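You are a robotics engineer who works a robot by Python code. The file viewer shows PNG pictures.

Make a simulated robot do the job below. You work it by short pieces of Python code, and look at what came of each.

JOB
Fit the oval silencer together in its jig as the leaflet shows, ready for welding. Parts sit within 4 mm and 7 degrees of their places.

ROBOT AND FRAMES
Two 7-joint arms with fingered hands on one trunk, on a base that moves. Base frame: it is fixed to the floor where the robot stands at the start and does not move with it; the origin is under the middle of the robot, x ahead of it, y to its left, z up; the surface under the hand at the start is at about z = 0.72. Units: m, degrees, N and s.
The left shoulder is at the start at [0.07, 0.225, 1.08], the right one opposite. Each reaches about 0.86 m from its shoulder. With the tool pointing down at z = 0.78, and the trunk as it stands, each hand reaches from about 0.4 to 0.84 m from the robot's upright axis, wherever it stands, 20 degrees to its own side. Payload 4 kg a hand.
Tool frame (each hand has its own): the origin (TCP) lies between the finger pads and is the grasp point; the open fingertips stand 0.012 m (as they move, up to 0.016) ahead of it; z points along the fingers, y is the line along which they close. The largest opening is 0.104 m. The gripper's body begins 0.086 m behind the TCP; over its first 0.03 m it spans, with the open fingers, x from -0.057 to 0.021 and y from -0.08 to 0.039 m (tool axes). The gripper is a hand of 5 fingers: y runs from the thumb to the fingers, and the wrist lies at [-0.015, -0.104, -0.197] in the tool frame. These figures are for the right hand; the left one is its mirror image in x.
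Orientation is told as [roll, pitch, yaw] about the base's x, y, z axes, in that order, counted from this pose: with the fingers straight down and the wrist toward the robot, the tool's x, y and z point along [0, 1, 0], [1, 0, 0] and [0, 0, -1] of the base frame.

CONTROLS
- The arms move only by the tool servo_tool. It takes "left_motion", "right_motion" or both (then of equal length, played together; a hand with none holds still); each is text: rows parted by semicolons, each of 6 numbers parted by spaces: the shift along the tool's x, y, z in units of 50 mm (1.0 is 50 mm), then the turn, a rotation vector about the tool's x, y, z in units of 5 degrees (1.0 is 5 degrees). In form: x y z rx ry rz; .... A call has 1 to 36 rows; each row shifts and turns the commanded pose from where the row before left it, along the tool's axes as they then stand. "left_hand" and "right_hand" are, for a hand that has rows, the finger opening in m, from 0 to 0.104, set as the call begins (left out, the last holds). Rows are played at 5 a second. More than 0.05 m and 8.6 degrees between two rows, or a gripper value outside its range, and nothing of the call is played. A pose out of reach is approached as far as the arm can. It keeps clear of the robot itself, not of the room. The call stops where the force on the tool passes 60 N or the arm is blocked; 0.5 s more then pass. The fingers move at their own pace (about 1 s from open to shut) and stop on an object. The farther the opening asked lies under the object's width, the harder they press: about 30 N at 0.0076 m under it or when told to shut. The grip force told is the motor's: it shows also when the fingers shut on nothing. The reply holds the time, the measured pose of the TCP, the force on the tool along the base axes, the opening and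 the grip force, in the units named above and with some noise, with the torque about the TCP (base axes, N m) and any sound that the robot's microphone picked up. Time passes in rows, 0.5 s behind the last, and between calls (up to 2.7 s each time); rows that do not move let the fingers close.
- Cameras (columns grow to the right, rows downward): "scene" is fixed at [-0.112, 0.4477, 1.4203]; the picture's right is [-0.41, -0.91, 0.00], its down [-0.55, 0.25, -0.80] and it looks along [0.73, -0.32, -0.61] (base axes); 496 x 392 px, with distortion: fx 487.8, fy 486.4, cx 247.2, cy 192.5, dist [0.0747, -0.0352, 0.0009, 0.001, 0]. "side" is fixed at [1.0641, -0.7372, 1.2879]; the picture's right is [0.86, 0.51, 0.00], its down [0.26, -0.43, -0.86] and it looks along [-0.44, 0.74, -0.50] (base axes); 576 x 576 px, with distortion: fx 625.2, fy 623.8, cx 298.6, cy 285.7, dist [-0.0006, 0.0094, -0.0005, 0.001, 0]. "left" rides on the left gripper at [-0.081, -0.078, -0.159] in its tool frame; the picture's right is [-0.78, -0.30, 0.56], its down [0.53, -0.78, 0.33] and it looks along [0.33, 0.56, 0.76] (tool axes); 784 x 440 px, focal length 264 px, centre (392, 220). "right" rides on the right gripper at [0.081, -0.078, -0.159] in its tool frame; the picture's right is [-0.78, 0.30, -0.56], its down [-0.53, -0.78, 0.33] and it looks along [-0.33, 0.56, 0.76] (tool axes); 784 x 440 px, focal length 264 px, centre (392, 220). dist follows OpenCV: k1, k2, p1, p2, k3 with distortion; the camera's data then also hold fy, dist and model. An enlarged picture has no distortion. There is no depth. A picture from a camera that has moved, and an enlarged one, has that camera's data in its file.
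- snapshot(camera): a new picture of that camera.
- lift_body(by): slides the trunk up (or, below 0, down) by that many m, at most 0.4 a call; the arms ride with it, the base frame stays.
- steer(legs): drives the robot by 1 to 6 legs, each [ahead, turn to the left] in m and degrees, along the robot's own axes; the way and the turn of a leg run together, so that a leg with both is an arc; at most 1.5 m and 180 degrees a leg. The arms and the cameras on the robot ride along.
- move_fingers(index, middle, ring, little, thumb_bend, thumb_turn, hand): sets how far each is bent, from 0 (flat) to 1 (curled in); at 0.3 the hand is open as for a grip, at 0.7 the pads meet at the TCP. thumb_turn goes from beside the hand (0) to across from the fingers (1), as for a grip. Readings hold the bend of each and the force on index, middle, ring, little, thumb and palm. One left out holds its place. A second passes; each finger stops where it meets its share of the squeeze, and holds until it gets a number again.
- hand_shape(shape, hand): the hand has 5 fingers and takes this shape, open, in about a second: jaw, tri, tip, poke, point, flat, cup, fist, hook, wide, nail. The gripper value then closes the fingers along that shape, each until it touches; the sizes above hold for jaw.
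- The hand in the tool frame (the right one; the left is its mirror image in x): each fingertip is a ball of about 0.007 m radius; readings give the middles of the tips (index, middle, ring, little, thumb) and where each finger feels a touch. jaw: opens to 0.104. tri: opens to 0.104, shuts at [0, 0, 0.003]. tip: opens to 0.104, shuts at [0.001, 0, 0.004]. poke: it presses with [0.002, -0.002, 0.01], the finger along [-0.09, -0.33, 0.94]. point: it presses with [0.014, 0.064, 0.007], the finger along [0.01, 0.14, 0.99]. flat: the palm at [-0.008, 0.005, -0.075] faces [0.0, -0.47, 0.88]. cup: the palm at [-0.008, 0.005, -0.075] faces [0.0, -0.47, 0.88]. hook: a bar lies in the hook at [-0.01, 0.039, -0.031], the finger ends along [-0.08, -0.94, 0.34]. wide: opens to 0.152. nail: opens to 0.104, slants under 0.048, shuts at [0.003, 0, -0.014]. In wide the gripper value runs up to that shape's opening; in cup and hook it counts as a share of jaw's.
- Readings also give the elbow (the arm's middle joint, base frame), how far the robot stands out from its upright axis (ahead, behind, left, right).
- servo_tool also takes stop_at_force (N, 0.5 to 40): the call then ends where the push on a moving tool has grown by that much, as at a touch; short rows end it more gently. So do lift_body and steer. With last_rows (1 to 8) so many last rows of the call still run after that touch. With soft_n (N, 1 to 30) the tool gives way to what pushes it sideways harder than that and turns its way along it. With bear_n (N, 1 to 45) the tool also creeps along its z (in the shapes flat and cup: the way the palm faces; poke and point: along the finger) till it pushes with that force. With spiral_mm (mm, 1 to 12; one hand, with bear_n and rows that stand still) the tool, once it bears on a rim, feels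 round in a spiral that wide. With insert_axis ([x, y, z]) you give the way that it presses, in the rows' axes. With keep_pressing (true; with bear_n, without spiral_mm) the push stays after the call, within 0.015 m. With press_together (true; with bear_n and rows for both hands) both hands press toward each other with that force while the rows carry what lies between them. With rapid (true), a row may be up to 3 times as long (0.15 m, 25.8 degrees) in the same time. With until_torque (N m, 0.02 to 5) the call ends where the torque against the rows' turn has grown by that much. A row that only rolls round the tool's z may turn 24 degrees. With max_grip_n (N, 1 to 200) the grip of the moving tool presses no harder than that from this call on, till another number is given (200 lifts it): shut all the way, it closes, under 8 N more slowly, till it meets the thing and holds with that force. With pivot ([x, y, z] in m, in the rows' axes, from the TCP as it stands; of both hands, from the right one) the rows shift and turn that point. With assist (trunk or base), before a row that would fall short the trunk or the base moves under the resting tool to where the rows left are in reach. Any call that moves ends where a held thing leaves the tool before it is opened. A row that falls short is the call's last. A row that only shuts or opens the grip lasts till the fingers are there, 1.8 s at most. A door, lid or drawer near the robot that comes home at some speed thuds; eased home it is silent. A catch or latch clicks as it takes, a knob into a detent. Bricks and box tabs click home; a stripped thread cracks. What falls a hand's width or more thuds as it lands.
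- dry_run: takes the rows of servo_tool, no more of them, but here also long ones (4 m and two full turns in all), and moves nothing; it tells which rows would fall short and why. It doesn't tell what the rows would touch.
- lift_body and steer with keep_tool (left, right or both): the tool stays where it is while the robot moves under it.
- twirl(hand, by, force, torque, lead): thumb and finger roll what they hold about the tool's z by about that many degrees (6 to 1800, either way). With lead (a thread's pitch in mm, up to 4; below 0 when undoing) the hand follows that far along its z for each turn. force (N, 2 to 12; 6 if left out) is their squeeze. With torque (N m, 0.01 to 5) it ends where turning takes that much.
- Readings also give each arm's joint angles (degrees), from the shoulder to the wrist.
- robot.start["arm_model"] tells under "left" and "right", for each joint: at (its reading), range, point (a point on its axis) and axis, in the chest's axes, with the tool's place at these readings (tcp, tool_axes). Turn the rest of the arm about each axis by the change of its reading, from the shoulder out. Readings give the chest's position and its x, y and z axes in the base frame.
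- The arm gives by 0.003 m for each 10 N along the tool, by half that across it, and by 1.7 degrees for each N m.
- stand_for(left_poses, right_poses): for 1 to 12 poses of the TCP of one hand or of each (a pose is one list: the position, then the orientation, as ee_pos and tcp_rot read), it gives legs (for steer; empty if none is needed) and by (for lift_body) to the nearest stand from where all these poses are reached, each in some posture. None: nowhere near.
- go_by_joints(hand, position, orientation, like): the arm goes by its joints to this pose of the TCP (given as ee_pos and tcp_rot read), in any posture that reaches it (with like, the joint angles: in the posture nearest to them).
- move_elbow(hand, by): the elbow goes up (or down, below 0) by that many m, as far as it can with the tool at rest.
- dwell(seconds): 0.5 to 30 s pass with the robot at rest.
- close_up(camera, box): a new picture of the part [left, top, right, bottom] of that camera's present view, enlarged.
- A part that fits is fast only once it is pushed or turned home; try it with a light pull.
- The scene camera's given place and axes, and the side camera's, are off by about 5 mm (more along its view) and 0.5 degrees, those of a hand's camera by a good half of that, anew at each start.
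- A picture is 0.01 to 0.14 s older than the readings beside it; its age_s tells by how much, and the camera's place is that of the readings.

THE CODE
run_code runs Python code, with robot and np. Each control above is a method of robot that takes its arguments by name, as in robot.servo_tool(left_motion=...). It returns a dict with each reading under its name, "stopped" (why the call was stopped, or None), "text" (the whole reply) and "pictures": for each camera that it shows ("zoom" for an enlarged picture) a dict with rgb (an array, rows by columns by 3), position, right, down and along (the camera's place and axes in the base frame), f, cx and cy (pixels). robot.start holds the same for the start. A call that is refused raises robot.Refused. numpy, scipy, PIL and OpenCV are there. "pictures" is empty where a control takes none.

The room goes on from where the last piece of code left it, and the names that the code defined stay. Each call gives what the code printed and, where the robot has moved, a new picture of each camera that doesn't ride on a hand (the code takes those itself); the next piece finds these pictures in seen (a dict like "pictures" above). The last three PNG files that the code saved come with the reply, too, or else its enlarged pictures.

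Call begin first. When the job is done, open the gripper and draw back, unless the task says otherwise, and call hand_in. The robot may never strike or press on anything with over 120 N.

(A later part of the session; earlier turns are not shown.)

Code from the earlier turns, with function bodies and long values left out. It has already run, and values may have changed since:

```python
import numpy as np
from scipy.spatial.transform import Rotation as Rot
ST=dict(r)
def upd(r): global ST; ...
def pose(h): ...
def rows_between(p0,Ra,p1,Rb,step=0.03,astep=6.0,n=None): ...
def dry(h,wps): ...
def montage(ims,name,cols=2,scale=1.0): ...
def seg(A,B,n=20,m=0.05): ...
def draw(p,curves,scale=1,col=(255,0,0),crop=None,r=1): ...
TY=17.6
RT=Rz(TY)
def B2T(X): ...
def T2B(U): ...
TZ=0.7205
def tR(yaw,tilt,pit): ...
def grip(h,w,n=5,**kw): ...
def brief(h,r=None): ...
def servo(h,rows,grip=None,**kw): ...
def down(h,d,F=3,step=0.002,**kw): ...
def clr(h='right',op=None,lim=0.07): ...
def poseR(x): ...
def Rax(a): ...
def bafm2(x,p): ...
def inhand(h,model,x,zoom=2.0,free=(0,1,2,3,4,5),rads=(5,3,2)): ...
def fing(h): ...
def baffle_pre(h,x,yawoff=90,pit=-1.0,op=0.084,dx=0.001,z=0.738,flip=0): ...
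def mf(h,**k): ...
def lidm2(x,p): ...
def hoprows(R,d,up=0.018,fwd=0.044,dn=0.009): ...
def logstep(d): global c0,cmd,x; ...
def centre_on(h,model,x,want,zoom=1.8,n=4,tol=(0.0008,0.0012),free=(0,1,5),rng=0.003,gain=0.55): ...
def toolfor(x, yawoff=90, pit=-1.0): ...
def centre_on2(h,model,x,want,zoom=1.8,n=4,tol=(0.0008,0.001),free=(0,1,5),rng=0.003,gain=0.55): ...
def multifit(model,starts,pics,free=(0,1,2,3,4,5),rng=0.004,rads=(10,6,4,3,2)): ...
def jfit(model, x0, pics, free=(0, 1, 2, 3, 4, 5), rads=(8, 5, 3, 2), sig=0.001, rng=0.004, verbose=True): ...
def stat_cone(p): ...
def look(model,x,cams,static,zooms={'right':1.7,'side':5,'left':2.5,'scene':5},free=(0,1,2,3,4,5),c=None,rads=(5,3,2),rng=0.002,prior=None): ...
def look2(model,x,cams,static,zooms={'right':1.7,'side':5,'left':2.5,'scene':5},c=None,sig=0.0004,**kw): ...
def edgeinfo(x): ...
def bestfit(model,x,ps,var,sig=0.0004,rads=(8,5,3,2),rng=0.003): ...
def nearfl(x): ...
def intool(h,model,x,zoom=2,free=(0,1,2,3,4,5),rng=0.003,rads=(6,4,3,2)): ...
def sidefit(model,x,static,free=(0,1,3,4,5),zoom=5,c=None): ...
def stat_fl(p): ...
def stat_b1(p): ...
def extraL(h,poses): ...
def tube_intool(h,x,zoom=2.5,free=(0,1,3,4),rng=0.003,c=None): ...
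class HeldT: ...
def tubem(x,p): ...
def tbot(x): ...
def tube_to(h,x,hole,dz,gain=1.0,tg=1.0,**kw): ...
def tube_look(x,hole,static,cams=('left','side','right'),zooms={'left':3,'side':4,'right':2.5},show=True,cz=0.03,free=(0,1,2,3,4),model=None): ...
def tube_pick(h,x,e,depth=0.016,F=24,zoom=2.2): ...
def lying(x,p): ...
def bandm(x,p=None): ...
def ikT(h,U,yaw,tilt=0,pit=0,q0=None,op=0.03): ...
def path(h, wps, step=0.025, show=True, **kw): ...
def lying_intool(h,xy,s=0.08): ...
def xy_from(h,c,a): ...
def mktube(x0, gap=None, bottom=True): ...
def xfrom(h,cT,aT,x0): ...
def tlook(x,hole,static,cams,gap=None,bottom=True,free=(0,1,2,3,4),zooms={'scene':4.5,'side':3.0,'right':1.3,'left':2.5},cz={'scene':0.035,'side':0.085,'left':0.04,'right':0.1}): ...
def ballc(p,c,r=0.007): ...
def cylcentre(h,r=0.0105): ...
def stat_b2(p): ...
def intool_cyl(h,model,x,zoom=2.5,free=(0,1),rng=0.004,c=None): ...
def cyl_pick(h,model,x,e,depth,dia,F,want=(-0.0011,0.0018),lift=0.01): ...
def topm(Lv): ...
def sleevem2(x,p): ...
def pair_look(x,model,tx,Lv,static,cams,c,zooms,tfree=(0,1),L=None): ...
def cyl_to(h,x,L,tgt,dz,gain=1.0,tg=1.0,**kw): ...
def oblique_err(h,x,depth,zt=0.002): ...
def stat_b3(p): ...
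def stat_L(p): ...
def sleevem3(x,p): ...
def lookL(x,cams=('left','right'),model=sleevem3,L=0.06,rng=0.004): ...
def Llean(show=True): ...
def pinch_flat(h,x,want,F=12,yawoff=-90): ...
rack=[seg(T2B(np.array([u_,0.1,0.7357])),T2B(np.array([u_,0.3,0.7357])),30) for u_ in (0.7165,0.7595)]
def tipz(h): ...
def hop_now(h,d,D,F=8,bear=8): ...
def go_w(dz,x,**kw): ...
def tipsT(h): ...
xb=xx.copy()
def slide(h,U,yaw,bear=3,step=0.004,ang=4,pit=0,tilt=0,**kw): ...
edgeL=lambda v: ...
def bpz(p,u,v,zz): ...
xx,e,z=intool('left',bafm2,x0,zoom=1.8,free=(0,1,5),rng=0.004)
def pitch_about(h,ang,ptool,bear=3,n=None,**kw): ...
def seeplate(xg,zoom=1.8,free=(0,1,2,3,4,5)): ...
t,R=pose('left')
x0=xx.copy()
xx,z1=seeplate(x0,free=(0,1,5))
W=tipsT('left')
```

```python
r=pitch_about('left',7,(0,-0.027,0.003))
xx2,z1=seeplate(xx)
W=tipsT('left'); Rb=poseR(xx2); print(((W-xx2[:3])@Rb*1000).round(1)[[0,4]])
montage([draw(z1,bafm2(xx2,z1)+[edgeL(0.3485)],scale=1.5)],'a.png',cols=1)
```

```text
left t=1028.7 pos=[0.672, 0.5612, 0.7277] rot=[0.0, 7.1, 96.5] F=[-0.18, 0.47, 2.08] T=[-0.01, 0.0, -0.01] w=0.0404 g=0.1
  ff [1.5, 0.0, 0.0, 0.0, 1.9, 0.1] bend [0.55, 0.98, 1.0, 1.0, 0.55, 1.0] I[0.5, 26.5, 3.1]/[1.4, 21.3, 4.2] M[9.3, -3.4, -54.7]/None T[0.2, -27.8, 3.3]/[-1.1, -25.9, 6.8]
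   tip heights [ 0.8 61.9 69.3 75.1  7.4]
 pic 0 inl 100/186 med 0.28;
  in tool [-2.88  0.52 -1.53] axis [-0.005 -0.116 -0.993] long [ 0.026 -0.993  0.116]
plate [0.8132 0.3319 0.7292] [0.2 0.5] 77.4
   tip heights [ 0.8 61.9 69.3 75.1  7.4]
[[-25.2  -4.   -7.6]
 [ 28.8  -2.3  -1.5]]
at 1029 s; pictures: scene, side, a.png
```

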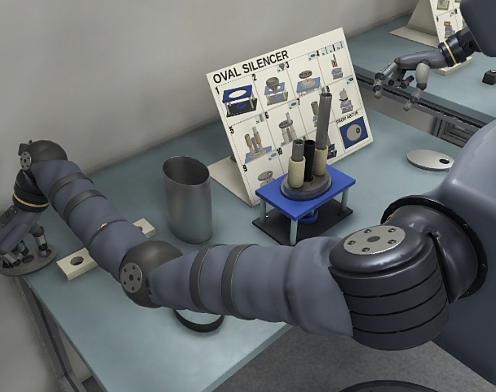

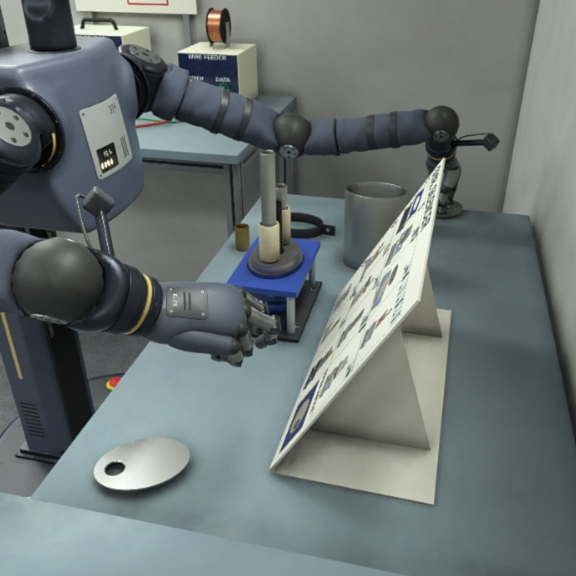

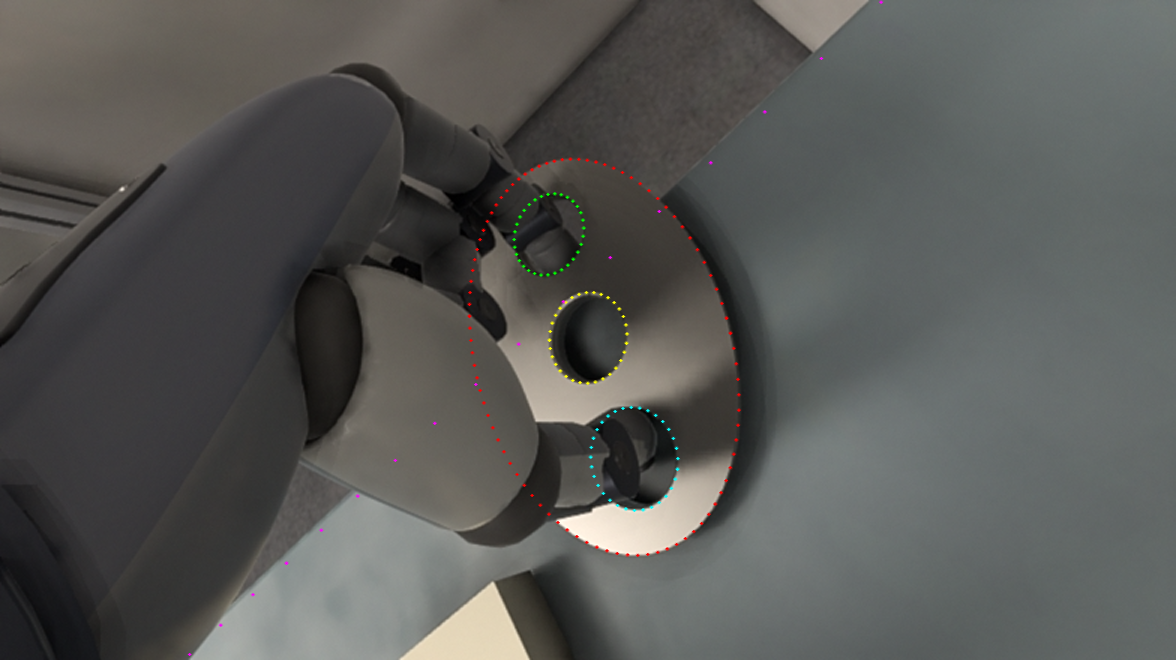

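```python
r=pitch_about('left',2.5,(0,-0.027,0.003))
r=servo('left',[np.zeros(6)]*6,0.034,bear_n=4,max_grip_n=3.5); brief('left'); fing('left'); tipsT('left')
xx3,z1=seeplate(xx2)
r=pitch_about('left',-7,(0,-0.027,0.003),bear=5)
x0=xx3.copy(); x0[2]+=0.003
xx4,z2=seeplate(x0)
W=tipsT('left'); Rb=poseR(xx4); print(((W-xx4[:3])@Rb*1000).round(1)[[0,4]])
montage([draw(z1,bafm2(xx3,z1)),draw(z2,bafm2(xx4,z2))],'a.png',cols=2)
```

```text
left t=1029.9 pos=[0.6733, 0.5621, 0.7272] rot=[-0.2, 9.6, 96.4] F=[-0.81, 0.31, 2.32] T=[-0.06, 0.01, 0.01] w=0.0406 g=0.0
  ff [1.2, 0.1, 0.0, 0.0, 2.6, 0.0] bend [0.55, 0.98, 1.0, 1.0, 0.55, 1.0] I[0.5, 26.5, 3.1]/[-1.0, 21.0, 4.4] M[9.3, -3.4, -54.7]/None T[0.2, -27.8, 3.3]/[-2.1, -27.9, 9.0]
   tip heights [-0.8 61.2 68.6 74.4  8.1]
left t=1031.7 pos=[0.6735, 0.562, 0.7271] rot=[-0.3, 9.7, 96.4] F=[0.06, 0.5, 4.02] T=[-0.09, -0.05, 0.01] w=0.0392 g=3.7
  ff [3.3, 0.0, 0.1, 0.1, 5.6, 0.0] bend [0.55, 0.97, 0.99, 1.0, 0.55, 1.0] I[0.5, 26.5, 3.1]/[0.7, 21.8, 3.8] M[8.2, -4.5, -54.1]/None T[-0.2, -26.7, 4.1]/[-1.8, -26.4, 8.3]
   tip heights [-0.9 60.6 67.7 73.8  7.1]
 pic 0 inl 107/186 med 0.29;
  in tool [-1.84  0.03 -1.77] axis [-0.009 -0.156 -0.988] long [ 0.006 -0.988  0.156]
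plate [0.8138 0.332  0.7288] [0.1 0.7] 78.5
left t=1033.3 pos=[0.6738, 0.561, 0.7305] rot=[0.0, 3.0, 96.6] F=[0.15, -1.32, 6.85] T=[-0.24, -0.05, -0.01] w=0.0397 g=3.3
  ff [2.6, 0.0, 0.0, 0.0, 8.9, 0.0] bend [0.56, 0.97, 0.99, 1.0, 0.54, 1.0] I[-0.3, 24.8, 4.0]/[-0.2, 20.5, 2.3] M[8.2, -4.5, -54.1]/None T[-0.2, -26.7, 4.1]/[-1.9, -27.8, 8.5]
   tip heights [ 4.7 64.3 71.3 77.3  7.3]
 pic 0 inl 106/186 med 0.28;
  in tool [-1.7   0.08 -1.4 ] axis [-0.033 -0.119 -0.992] long [ 0.007 -0.993  0.119]
plate [0.8136 0.3308 0.7319] [ 2.3 -3.6] 78.7
   tip heights [ 4.7 64.3 71.3 77.3  7.3]
[[-23.9  -1.3  -8.3]
 [ 27.3  -1.2  -2.3]]
at 1033 s; pictures: scene, side, a.png
```

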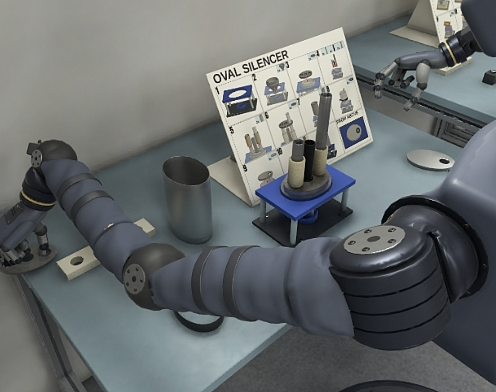

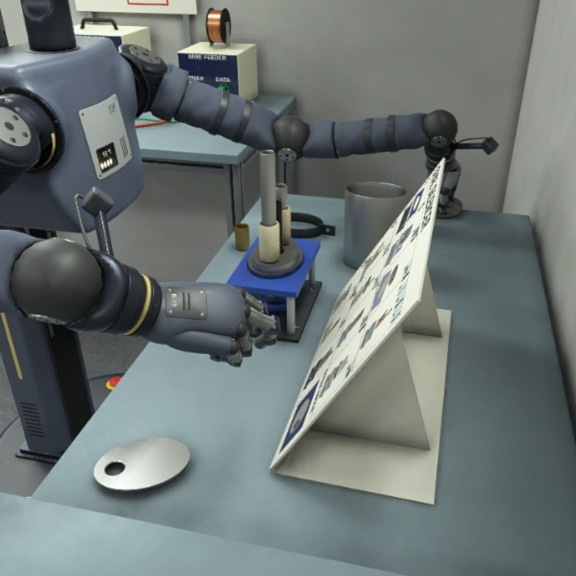

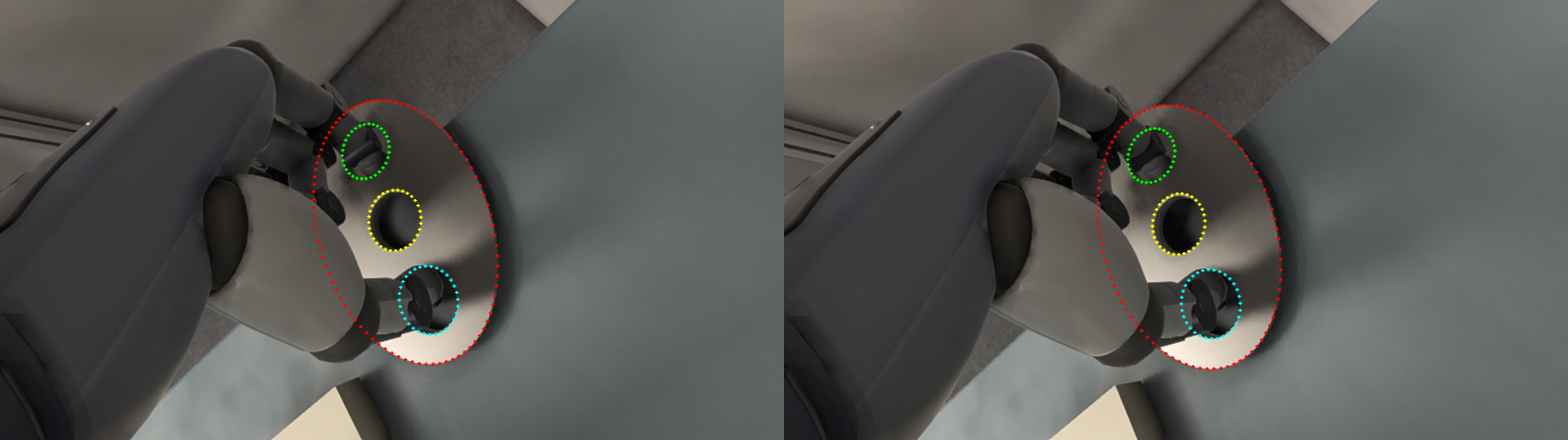

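```python
r=pitch_about('left',-10,(0,-0.027,0.003),bear=4)
x0=xx4.copy(); x0[2]+=0.006; x0[4]-=7
xx5,z2=seeplate(x0)
W=tipsT('left'); Rb=poseR(xx5); print(((W-xx5[:3])@Rb*1000).round(1)[[0,4]])
montage([draw(z2,bafm2(xx5,z2),scale=1.4)],'a.png',cols=1)
```

```text
left t=1035.3 pos=[0.6745, 0.5586, 0.7349] rot=[-0.2, -7.0, 96.3] F=[0.36, -2.16, 4.89] T=[-0.22, -0.01, 0.01] w=0.0392 g=3.6
  ff [2.5, 0.0, 0.0, 0.1, 8.1, 0.0] bend [0.56, 0.97, 0.99, 1.0, 0.54, 1.0] I[-0.3, 24.8, 4.0]/[0.3, 20.9, 3.2] M[8.2, -4.5, -54.1]/None T[-0.2, -26.7, 4.1]/[-1.9, -26.6, 9.0]
   tip heights [13.5 67.5 74.1 79.8  7.1]
 pic 0 inl 102/186 med 0.30;
  in tool [-0.64  1.49 -4.3 ] axis [-0.075 -0.071 -0.995] long [ 0.009 -0.997  0.071]
plate [0.8126 0.3293 0.7394] [  5.4 -10.6] 78.6
   tip heights [13.5 67.5 74.1 79.8  7.1]
[[-22.7   0.2  -9.9]
 [ 28.7   0.3  -6.4]]
at 1035 s; pictures: scene, side, a.png
```

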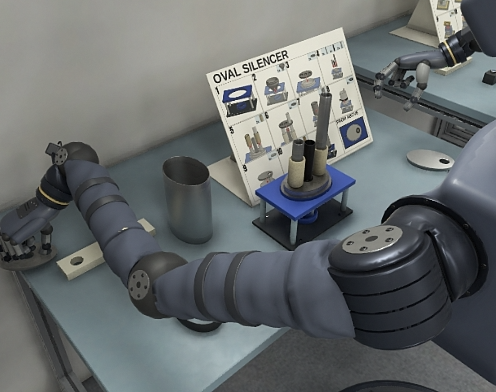

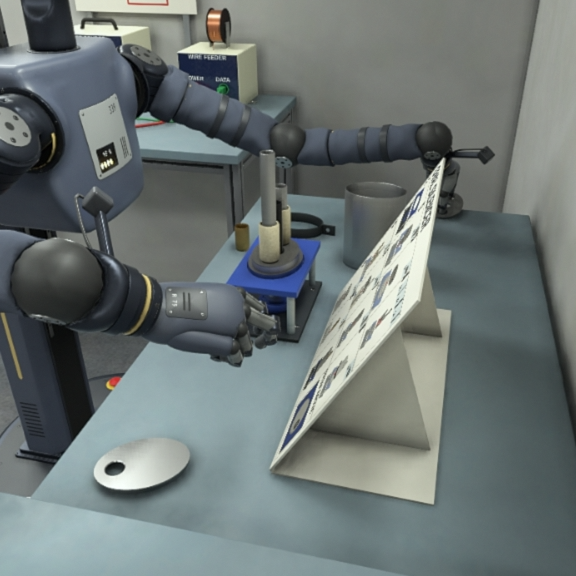

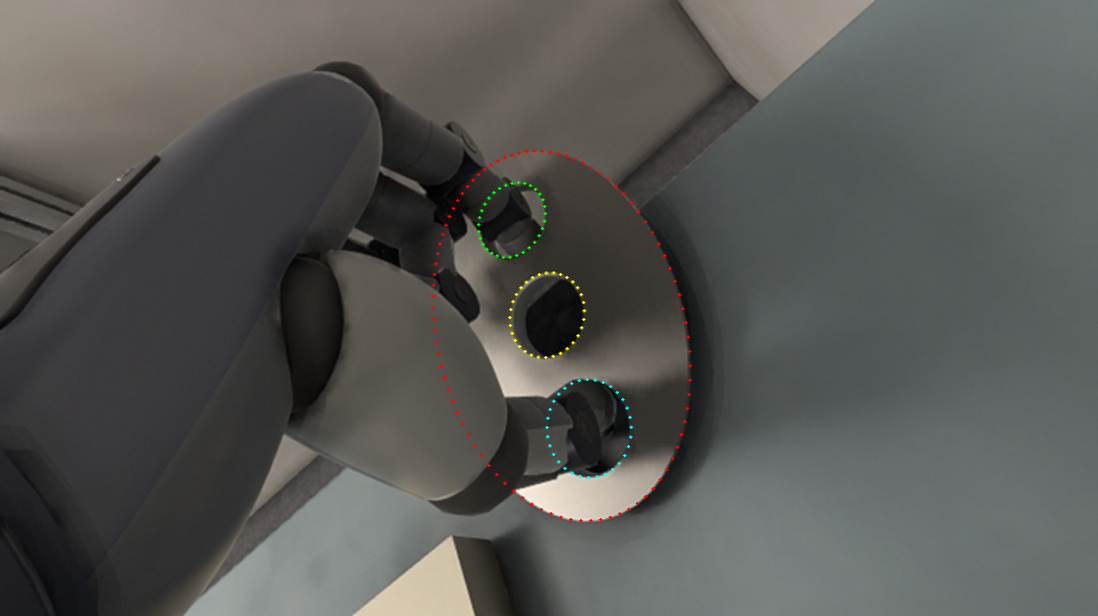

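```python
r=slide('left',(0.812,0.28),79,pit=-7,bear=2)
r=servo('left',[np.zeros(6)]*5,0.0,max_grip_n=9); brief('left'); fing('left')
t,R=pose('left'); U=B2T(t)
r=path('left',[((U[0],U[1],0.748),79,0,0)],step=0.004); brief('left'); fing('left')
t,R=pose('left'); x0=xx5.copy(); x0[:3]=t+R@np.array([-0.0006,0.0015,-0.0043]); x0[4]=-4
xx6,z2=seeplate(x0)
W=tipsT('left'); Rb=poseR(xx6); print(((W-xx6[:3])@Rb*1000).round(1)[[0,4]])
montage([draw(z2,bafm2(xx6,z2),scale=1.4)],'a.png',cols=1)
```

```text
left t=1038.4 pos=[0.6888, 0.5139, 0.7352] rot=[0.0, -7.4, 97.0] F=[0.3, 0.4, 2.9] T=[-0.14, -0.02, -0.02] w=0.0390 g=3.7
  ff [3.5, 0.0, 0.0, 0.1, 7.4, 0.0] bend [0.55, 0.97, 0.99, 1.0, 0.55, 1.0] I[-0.1, 26.0, 4.0]/[0.0, 21.3, 1.8] M[8.2, -4.5, -54.1]/None T[0.9, -24.9, 2.3]/[-0.8, -23.5, 7.0]
  T [0.8119 0.2816 0.7352] elbow [0.47 0.21 0.87] q [58, 17, -32, 52, -9, -100, 83] {'table': (-0.001, 4), 'shell': (0.053, 31)}
left t=1039.5 pos=[0.6887, 0.5137, 0.7351] rot=[0.1, -7.4, 96.9] F=[-0.75, 0.77, 2.2] T=[-0.1, 0.0, -0.02] w=0.0381 g=8.7
  ff [7.8, 0.0, 0.0, 0.0, 10.9, 0.0] bend [0.56, 1.0, 1.0, 1.0, 0.55, 1.0] I[0.2, 25.0, 3.2]/[0.1, 21.1, 1.8] M[8.8, -2.3, -58.3]/None T[0.9, -24.9, 2.3]/[-0.1, -22.0, 4.3]
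  T [0.8118 0.283  0.7467] elbow [0.48 0.22 0.88] q [60, 18, -28, 52, -4, -101, 79] {'table': (0.015, 0)}
left t=1041.0 pos=[0.6882, 0.5152, 0.7467] rot=[0.0, 0.1, 96.4] F=[-0.27, -0.06, -1.22] T=[0.02, -0.02, 0.07] w=0.0289 g=8.4
  ff [7.6, 0.4, 0.0, 0.0, 6.9, 0.0] bend [0.62, 1.0, 1.0, 1.0, 0.6, 1.0] I[0.2, 19.4, 2.7]/[-1.3, 24.1, -12.9] M[8.3, -1.1, -59.8]/[10.2, 27.4, -26.9] T[-0.4, -21.4, 3.3]/[-0.7, -18.1, -0.5]
 pic 0 inl 55/186 med 0.47;
  in tool [ 0.1   5.38 -0.98] axis [-0.063 -0.279 -0.958] long [ 0.034 -0.96   0.277]
plate [0.8127 0.2883 0.7477] [  5.6 -15.7] 77.3
   tip heights [23.5 86.  91.3 96.9 22.9]
[[-12.4  -0.1  -7.4]
 [ 26.9   1.2   3.4]]
at 1041 s; pictures: scene, side, a.png
```

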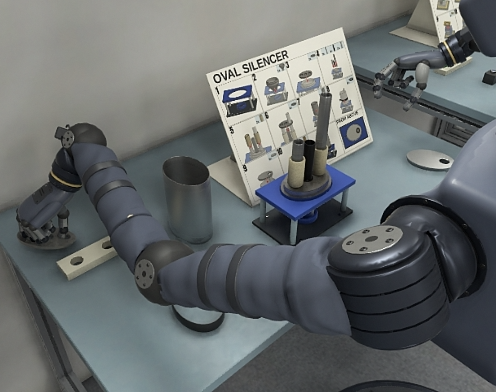

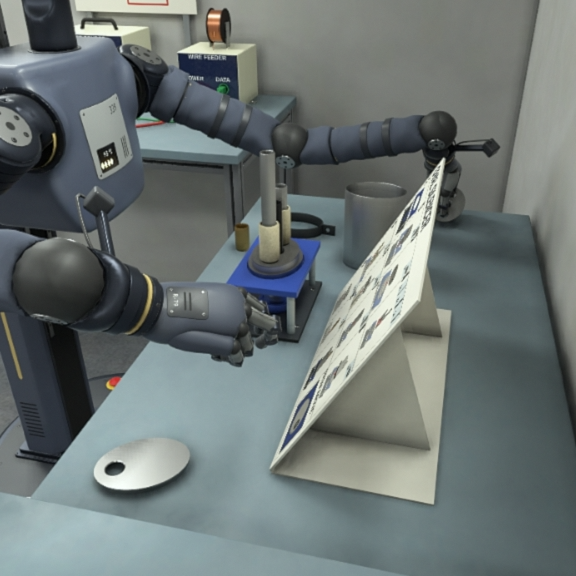

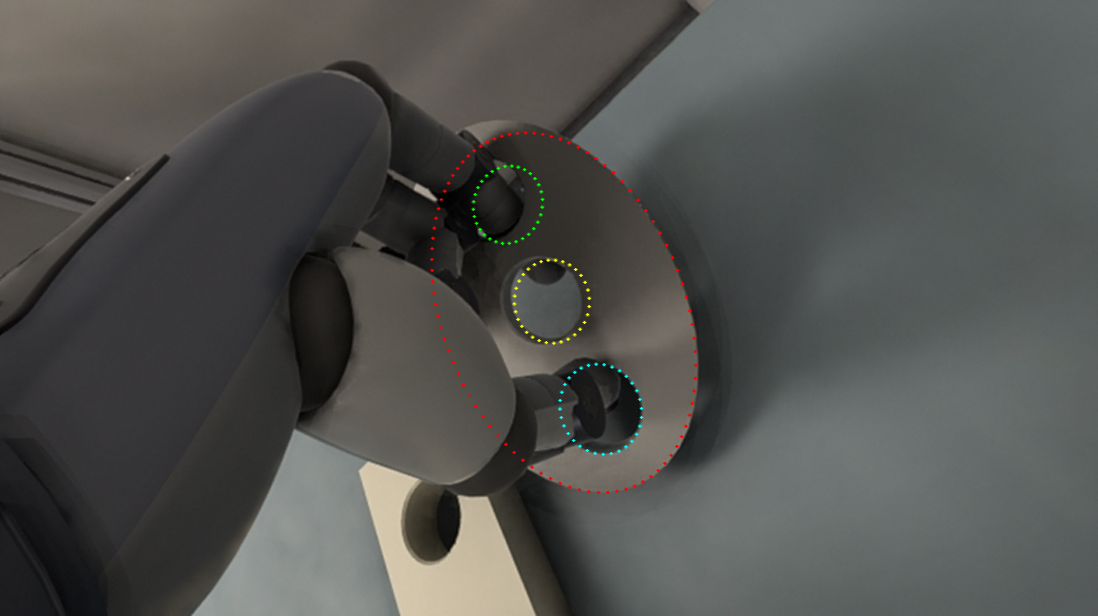

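```python
t,R=pose('left'); U=B2T(t)
r=path('left',[((U[0],U[1]-0.01,0.762),79,0,0)],step=0.005)
r=upd(robot.move_elbow(hand='left',by=0.08)); brief('left'); clr('left'); fing('left')
q=np.array(ST['left_joint angles'])
for y in (79,85,90): ikT('left',(0.738,0.245,0.752),y,0,0,q)
print(dry('left',[(T2B(np.array([0.738,0.245,0.762])),RT@tR(84,0,0))]))
t,R=pose('left'); x0=xx6.copy(); x0[:3]=t+R@np.array([-0.001,0.002,-0.012]); x0[4]=-18; x0[3]=6
print(poseR(x0))
```

```text
T [0.8108 0.2722 0.7618] elbow [0.48 0.22 0.88] q [61, 17, -28, 53, -4, -103, 79] {'table': (0.03, 1)}
left t=1044.0 pos=[0.6905, 0.5051, 0.7618] rot=[0.1, -0.1, 96.6] F=[-0.8, 0.5, -1.4] T=[0.01, 0.02, 0.01] w=0.0300 g=8.8
  T [0.8109 0.2727 0.7618] elbow [0.48 0.27 0.97] q [77, 29, -75, 53, 39, -97, 99] {'table': (0.03, 4)}
  ff [8.3, 0.5, 0.0, 0.0, 7.6, 0.0] bend [0.62, 1.0, 1.0, 1.0, 0.59, 1.0] I[0.1, 17.8, 2.9]/[-1.4, 24.3, -12.6] M[8.3, -1.1, -59.8]/[10.3, 28.0, -25.8] T[0.5, -21.2, 2.0]/[-0.1, -17.5, -1.7]
[0.738 0.245 0.752] 79 0 0 q [  90.   39. -104.   80.   61.  -95.  121.] e 0.0000 elb [0.46 0.32 1.02] {'table': (0.019, 0)}
[0.738 0.245 0.752] 85 0 0 q [  92.   37. -106.   76.   64.  -97.  125.] e 0.0000 elb [0.47 0.31 1.03] {'table': (0.019, 0)}
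[0.738 0.245 0.752] 90 0 0 q [  92.   35. -108.   73.   68.  -98.  129.] e 0.0000 elb [0.47 0.3  1.03] {'table': (0.019, 0)}
every row is in reach
left fingertips at the last pose, as now bent (base frame): [[0.626, 0.474, 0.759], [0.622, 0.453, 0.821], [0.606, 0.448, 0.827], [0.595, 0.443, 0.833], [0.634, 0.436, 0.76]]
[[ 0.07    0.9926  0.0995]
 [-0.9465  0.0975 -0.3075]
 [-0.3149 -0.0726  0.9463]]
at 1044 s; pictures: scene, side
```

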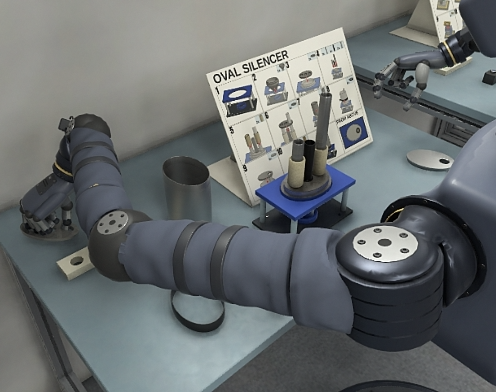

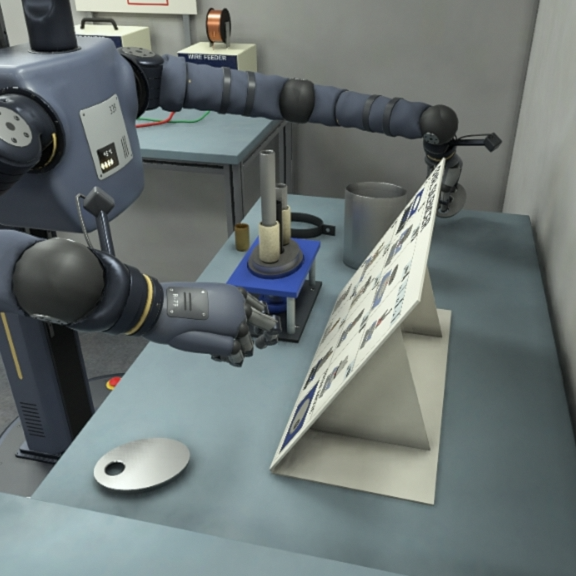

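```python
r=path('left',[((0.738,0.24,0.762),88,0,0)],step=0.008); brief('left'); fing('left')
t,R=pose('left'); x0=xx6.copy(); x0[:3]=t+R@np.array([-0.001,0.002,-0.012]); x0[4]=-18; x0[3]=6; x0[5]=ST['left_tcp_rot'][2]+180
xx7,z2=seeplate(x0,zoom=1.6)
W=tipsT('left'); Rb=poseR(xx7); print(((W-xx7[:3])@Rb*1000).round(1)[[0,4]])
montage([draw(z2,bafm2(xx7,z2)+list(rack),scale=1.7)],'a.png',cols=1)
```

```text
T [0.7384 0.2411 0.761 ] elbow [0.46 0.3  0.95] q [72, 36, -72, 75, 42, -113, 117] {'table': (0.028, 4), 'shell': (0.061, 33)}
left t=1046.5 pos=[0.6309, 0.4531, 0.761] rot=[0.2, -0.2, 105.6] F=[0.08, -0.13, -0.81] T=[-0.03, -0.03, 0.01] w=0.0300 g=9.0
  ff [8.0, 0.5, 0.0, 0.0, 7.4, 0.1] bend [0.62, 1.0, 1.0, 1.0, 0.59, 1.0] I[0.1, 17.8, 2.9]/[-0.9, 25.7, -12.4] M[8.3, -1.1, -59.8]/[9.7, 27.9, -25.9] T[0.5, -21.2, 2.0]/[0.2, -17.6, -0.9]
 pic 0 inl 81/186 med 0.32;
  in tool [ -2.29   1.49 -11.91] axis [-0.089 -0.401 -0.912] long [ 0.024 -0.916  0.4  ]
plate [0.7407 0.2425 0.7729] [ 12.3 -21.8] 87.7
   tip heights [ 37.7 100.3 105.7 111.3  38.4]
[[ -9.   -0.8 -20.2]
 [ 26.4  -1.8  -3.8]]
at 1047 s; pictures: scene, side, a.png
```

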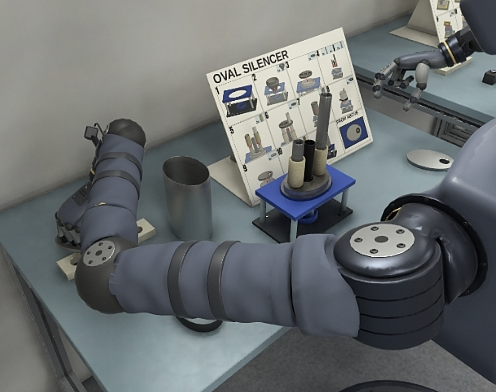

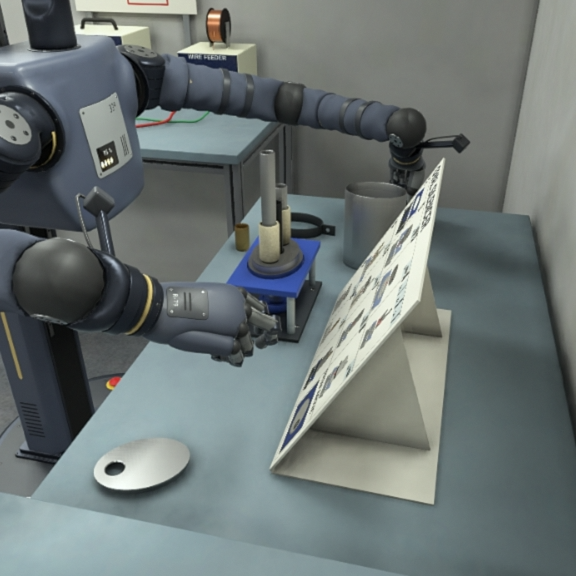

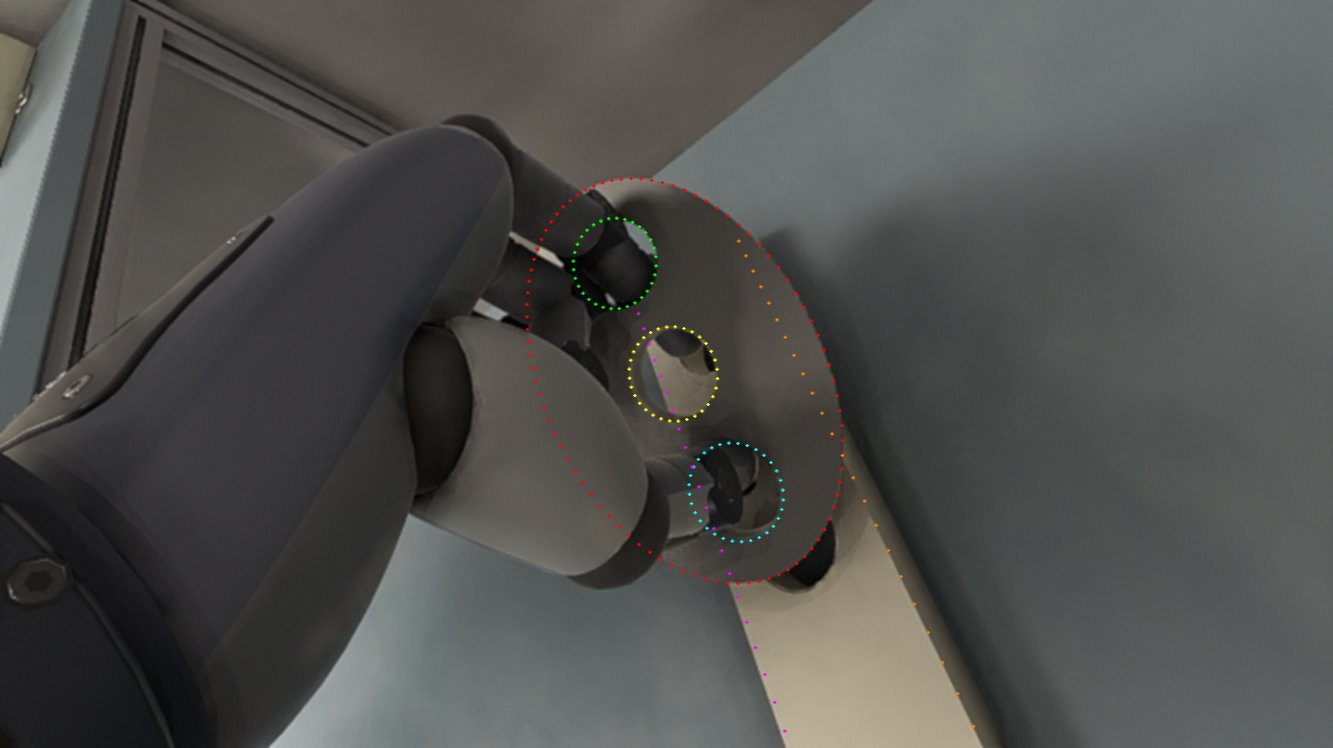

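```python
r=path('left',[((0.7372,0.24,0.7535),86,0,0)],step=0.003); brief('left'); fing('left')
r=grip('left',0.034,4); brief('left'); fing('left')
r=down('left',0.005,F=2,step=0.0015); fing('left')
r=grip('left',0.038,4); brief('left'); fing('left')
r=grip('left',0.043,4); brief('left'); fing('left')
r=grip('left',0.048,4); brief('left'); fing('left')
t,R=pose('left'); x0=xx7.copy(); x0[:3]=t; x0[2]=0.7437; x0[3:5]=0
xx8,z2=seeplate(x0,zoom=1.6)
W=tipsT('left'); Rb=poseR(xx8); print(((W-xx8[:3])@Rb*1000).round(1)[[0,4]])
montage([draw(z2,bafm2(xx8,z2)+list(rack),scale=1.5)],'a.png',cols=1)
```

```text
T [0.7377 0.2383 0.7535] elbow [0.46 0.31 0.94] q [72, 36, -73, 76, 42, -111, 116] {'table': (0.021, 1), 'shell': (0.055, 33)}
left t=1047.6 pos=[0.6311, 0.4502, 0.7535] rot=[-0.1, 0.3, 103.8] F=[-0.26, -0.04, -1.84] T=[-0.03, 0.0, -0.01] w=0.0300 g=8.8
  ff [8.0, 0.4, 0.0, 0.0, 7.5, 0.1] bend [0.62, 1.0, 1.0, 1.0, 0.59, 1.0] I[0.1, 17.8, 2.9]/[-0.7, 25.0, -12.9] M[8.3, -1.1, -59.8]/[9.7, 28.8, -25.5] T[0.5, -21.2, 2.0]/[-0.4, -17.4, -0.9]
left t=1049.2 pos=[0.6301, 0.4515, 0.7536] rot=[-0.1, 0.3, 103.8] F=[0.09, -0.09, -1.01] T=[-0.01, 0.0, 0.02] w=0.0360 g=0.0
  ff [3.2, 0.1, 0.1, 0.0, 0.4, 0.1] bend [0.6, 1.0, 1.0, 1.0, 0.56, 1.0] I[-0.3, 21.3, 1.8]/[-1.0, 23.1, -10.3] M[8.3, -1.1, -59.8]/None T[0.0, -22.7, 2.4]/[0.0, -15.9, -1.2]
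left t=1050.5 pos=[0.63, 0.4509, 0.7491] rot=[-0.1, 0.3, 103.8] F=[-0.6, -0.6, -1.0] T=[-0.03, 0.01, -0.03] w=0.0344 g=0.0
  ff [1.1, 0.1, 0.0, 0.1, 0.8, 0.0] bend [0.54, 0.93, 0.95, 0.96, 0.57, 1.0] I[0.1, 26.6, 4.8]/[0.0, 21.0, 1.7] M[9.1, -4.7, -46.8]/None T[-0.6, -27.0, 3.1]/[-0.4, -20.0, 2.5]
left t=1051.7 pos=[0.63, 0.4509, 0.7491] rot=[-0.1, 0.3, 103.8] F=[0.07, -0.02, -0.87] T=[-0.03, -0.04, -0.03] w=0.0364 g=0.0
  ff [1.0, 0.1, 0.1, 0.0, 0.5, 0.0] bend [0.55, 0.93, 0.95, 0.96, 0.57, 1.0] I[-0.1, 26.8, 4.3]/[-0.1, 21.2, 1.2] M[9.1, -4.7, -46.8]/None T[-0.4, -27.4, 4.0]/[-0.4, -20.2, 2.4]
left t=1053.1 pos=[0.63, 0.4508, 0.7495] rot=[-0.1, 0.3, 103.8] F=[-0.12, 0.23, 0.02] T=[0.0, 0.0, -0.02] w=0.0427 g=0.2
  ff [0.1, 0.1, 0.0, 0.0, 0.0, 0.0] bend [0.53, 0.93, 0.95, 0.96, 0.52, 1.0] I[0.2, 27.8, 4.1]/None M[9.1, -4.7, -46.8]/None T[-0.1, -28.4, 3.0]/None
left t=1054.3 pos=[0.6299, 0.4508, 0.7494] rot=[-0.1, 0.3, 103.8] F=[-0.03, 0.02, 0.07] T=[-0.01, -0.03, -0.01] w=0.0473 g=0.1
  ff [0.0, 0.0, 0.0, 0.0, 0.0, 0.1] bend [0.51, 0.93, 0.95, 0.96, 0.51, 1.0] I[0.4, 31.3, 3.9]/None M[9.1, -4.7, -46.8]/None T[-0.1, -32.6, 3.7]/None
 pic 0 inl 95/186 med 0.33;
  in tool [-2.74 -0.63  2.48] axis [-0.024  0.022 -0.999] long [-0.015 -1.    -0.021]
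plate [0.7394 0.2384 0.7469] [0.9 1.8] 87.0
   tip heights [24.8 75.7 84.2 90.7 25.4]
[[-32.   -2.7  -0.8]
 [ 31.9  -3.1  -2. ]]
at 1054 s; pictures: scene, side, a.png
```

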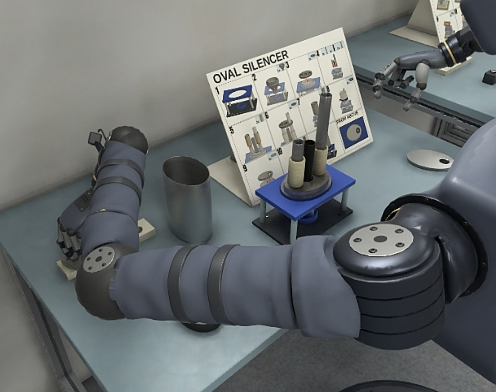

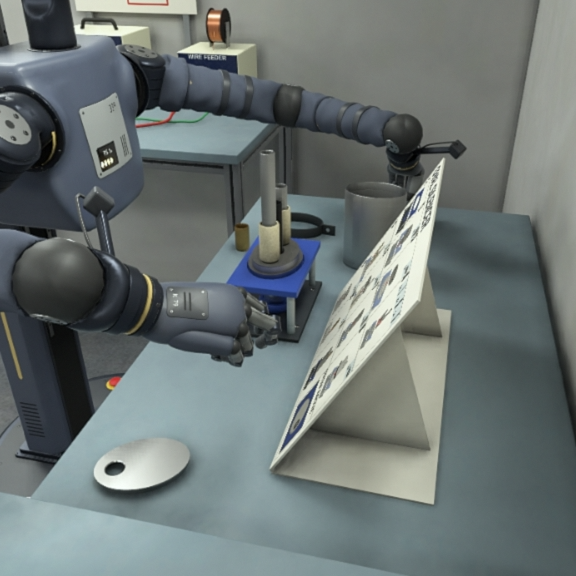

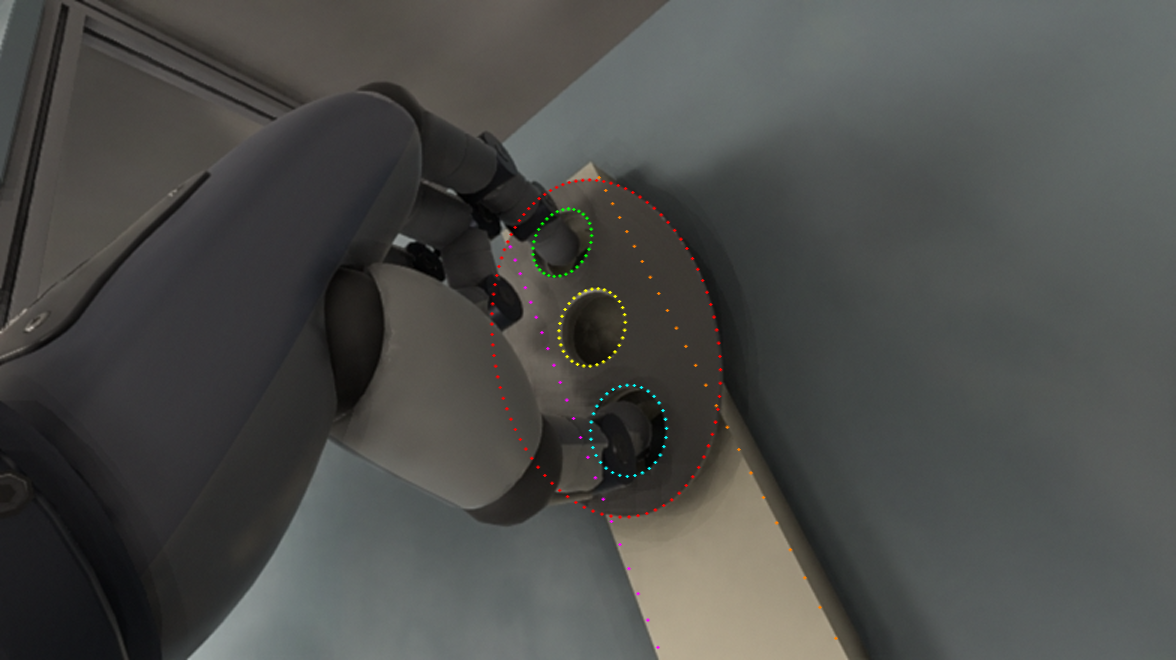

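```python
xb=xx8.copy(); xb[2]=0.7445; xb[3:5]=0
r=path('left',[((0.7376,0.2383,0.78),86,0,0)],step=0.008)
r=path('left',[((0.742,0.245,0.79),40,0,0),((0.7394,0.241,0.785),-3,-3,0)],step=0.02)
r=upd(robot.hand_shape(shape='tri',hand='left')); r=grip('left',0.088,5,max_grip_n=200); brief('left'); fing('left')
xx,e,z=intool('left',bafm2,xb,zoom=1.8,free=(0,1,2,3,4,5),rng=0.004); print(B2T(xx[:3]),xx[3:5],xx[5]-TY-180)
montage([draw(z,bafm2(xx,z)+list(rack),scale=1.5)],'a.png',cols=1)
```

```text
T [0.7377 0.2367 0.781 ] elbow [0.46 0.31 0.96] q [75, 37, -73, 77, 43, -113, 116] {'table': (0.048, 1)}
  T [0.7422 0.2453 0.7888] elbow [0.41 0.37 0.97] q [75, 52, -75, 94, 44, -87, 80] {'table': (0.057, 4)}
  T [0.7402 0.2423 0.7849] elbow [0.36 0.41 0.97] q [73, 62, -74, 93, 66, -58, 33] {'table': (0.052, 1)}
left t=1062.9 pos=[0.6322, 0.4548, 0.7848] rot=[-2.9, 0.1, 14.8] F=[-0.01, 0.09, 0.13] T=[-0.03, 0.02, 0.0] w=0.0892 g=0.1
  ff [0.0, 0.1, 0.0, 0.0, 0.1, 0.0] bend [0.36, 0.36, 0.95, 0.96, 0.36, 0.98] I[-9.0, 51.4, 3.5]/None M[9.3, 51.0, 3.9]/None T[1.0, -51.9, 2.9]/None
 pic 0 inl 127/186 med 0.21;
  in tool [-2.89 -1.32 40.11] axis [-0.037 -0.018 -0.999] long [-0.999 -0.025  0.037]
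[0.7385 0.2375 0.7449] [-1.0769  0.5174] 85.79436952077634
at 1063 s; pictures: scene, side, a.png
```

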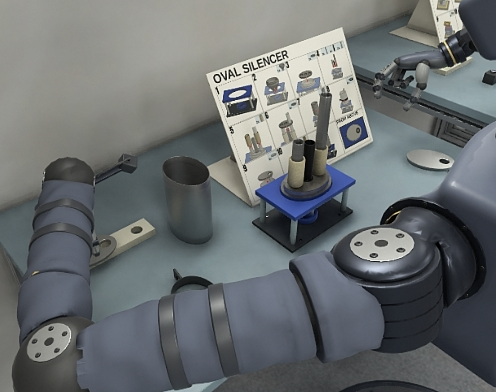

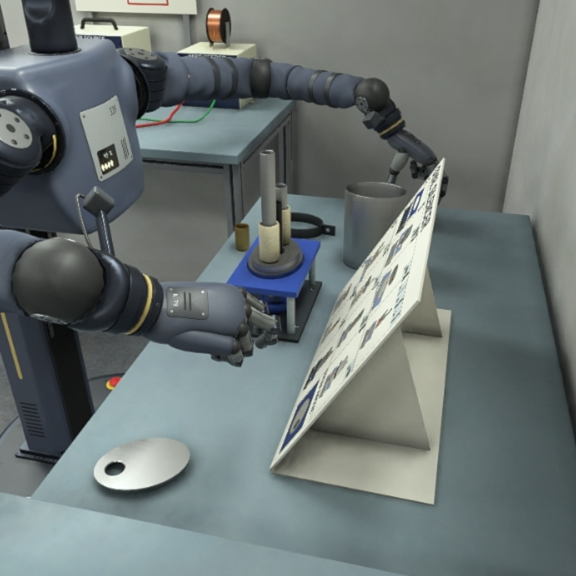

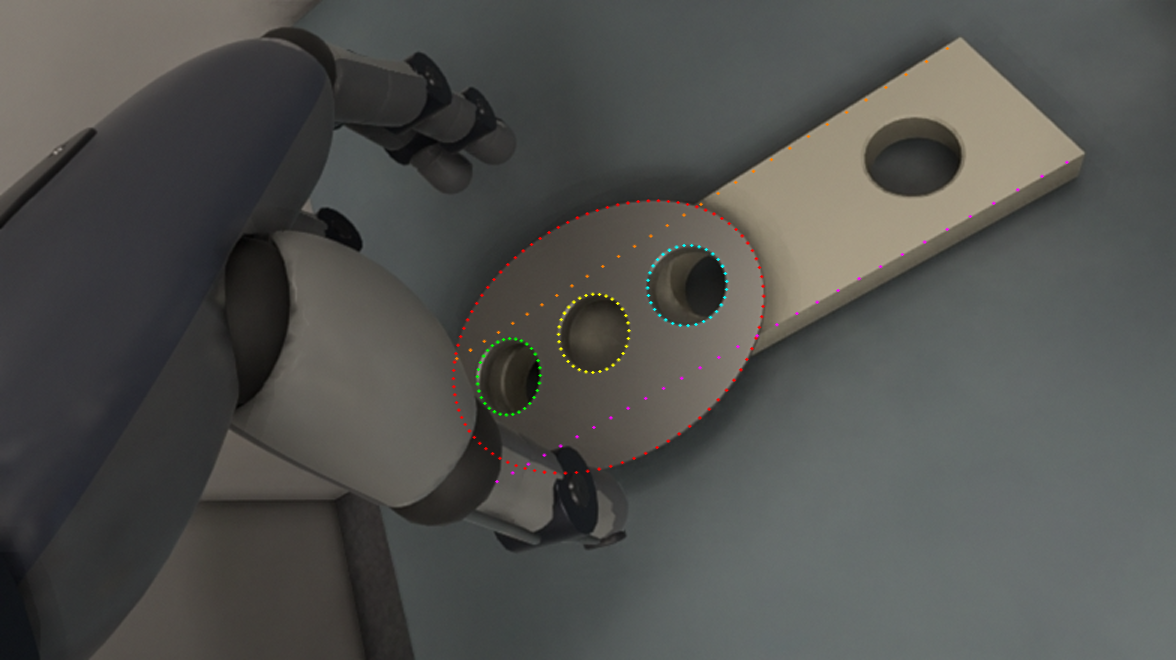

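```python
xb=xx.copy(); xb[2]=0.7445; xb[3:5]=0
U=B2T(xb[:3]); yg=xb[5]-TY-180-90
r=path('left',[((U[0]-0.0005,U[1]+0.003,0.7428),yg,-2,0)],step=0.006)
xb,z=centre_on('left',bafm2,xb,(-0.0035,0.0005),zoom=2)
brief('left'); W=tipsT('left'); Rb=poseR(xb); print(((W-xb[:3])@Rb*1000).round(1)[[0,1,4]])
r=grip('left',0.078,4); brief('left'); fing('left')
r=grip('left',0.070,6,max_grip_n=12); brief('left'); fing('left')
xx,e,z=intool('left',bafm2,xb,zoom=2,free=(0,1,2,3,4,5),rng=0.003); print(B2T(xx[:3]),xx[3:5],xx[5]-TY-180)
montage([draw(z,bafm2(xx,z)+list(rack),scale=1.5)],'a.png',cols=1)
```

```text
T [0.7386 0.2396 0.743 ] elbow [0.36 0.41 0.96] q [69, 61, -76, 92, 63, -53, 32] {'table': (0.01, 1)}
  in tool [-1.28  0.05 -1.45] yaw diff -89.56
  in tool [-2.02  1.39 -1.03] yaw diff -89.37
  in tool [-4.39  0.43 -0.53] yaw diff -89.43
  in tool [-4.23  0.35 -0.54] yaw diff -89.50
left t=1067.1 pos=[0.6307, 0.4541, 0.7438] rot=[-2.2, 0.3, 13.3] F=[0.43, 0.22, 0.42] T=[0.02, 0.02, -0.01] w=0.0893 g=0.1
   tip heights [19.9 18.8 77.6 83.7 20.6]
[[  5.4  51.   -4.1]
 [-12.9  50.7  -5.2]
 [ -5.6 -52.2  -3.4]]
left t=1068.8 pos=[0.6307, 0.4542, 0.7439] rot=[-2.2, 0.3, 13.3] F=[-0.12, -0.13, -0.1] T=[-0.01, -0.01, 0.02] w=0.0771 g=0.1
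  ff [0.0, 0.0, 0.0, 0.0, 0.0, 0.1] bend [0.4, 0.4, 0.95, 0.96, 0.4, 0.99] I[-7.9, 45.2, 4.4]/None M[9.2, 45.5, 3.8]/None T[0.7, -46.7, 3.5]/None
left t=1070.9 pos=[0.6307, 0.4542, 0.7438] rot=[-2.2, 0.3, 13.3] F=[0.11, 0.18, -0.07] T=[0.04, 0.01, 0.0] w=0.0645 g=0.6
  ff [0.8, 0.1, 0.1, 0.0, 0.6, 0.0] bend [0.45, 0.45, 0.97, 0.98, 0.45, 0.99] I[-9.5, 39.7, 3.7]/[-8.9, 37.4, 0.5] M[8.6, 39.5, 3.7]/None T[0.0, -41.3, 2.4]/[-0.7, -37.7, 1.2]
 pic 0 inl 100/186 med 0.28;
  in tool [-6.27  1.71 -0.84] axis [-0.03  -0.018 -0.999] long [-0.999  0.042  0.029]
[0.7398 0.2359 0.7449] [-0.8318  0.322 ] 88.13065890356512
at 1071 s; pictures: scene, side, a.png
```

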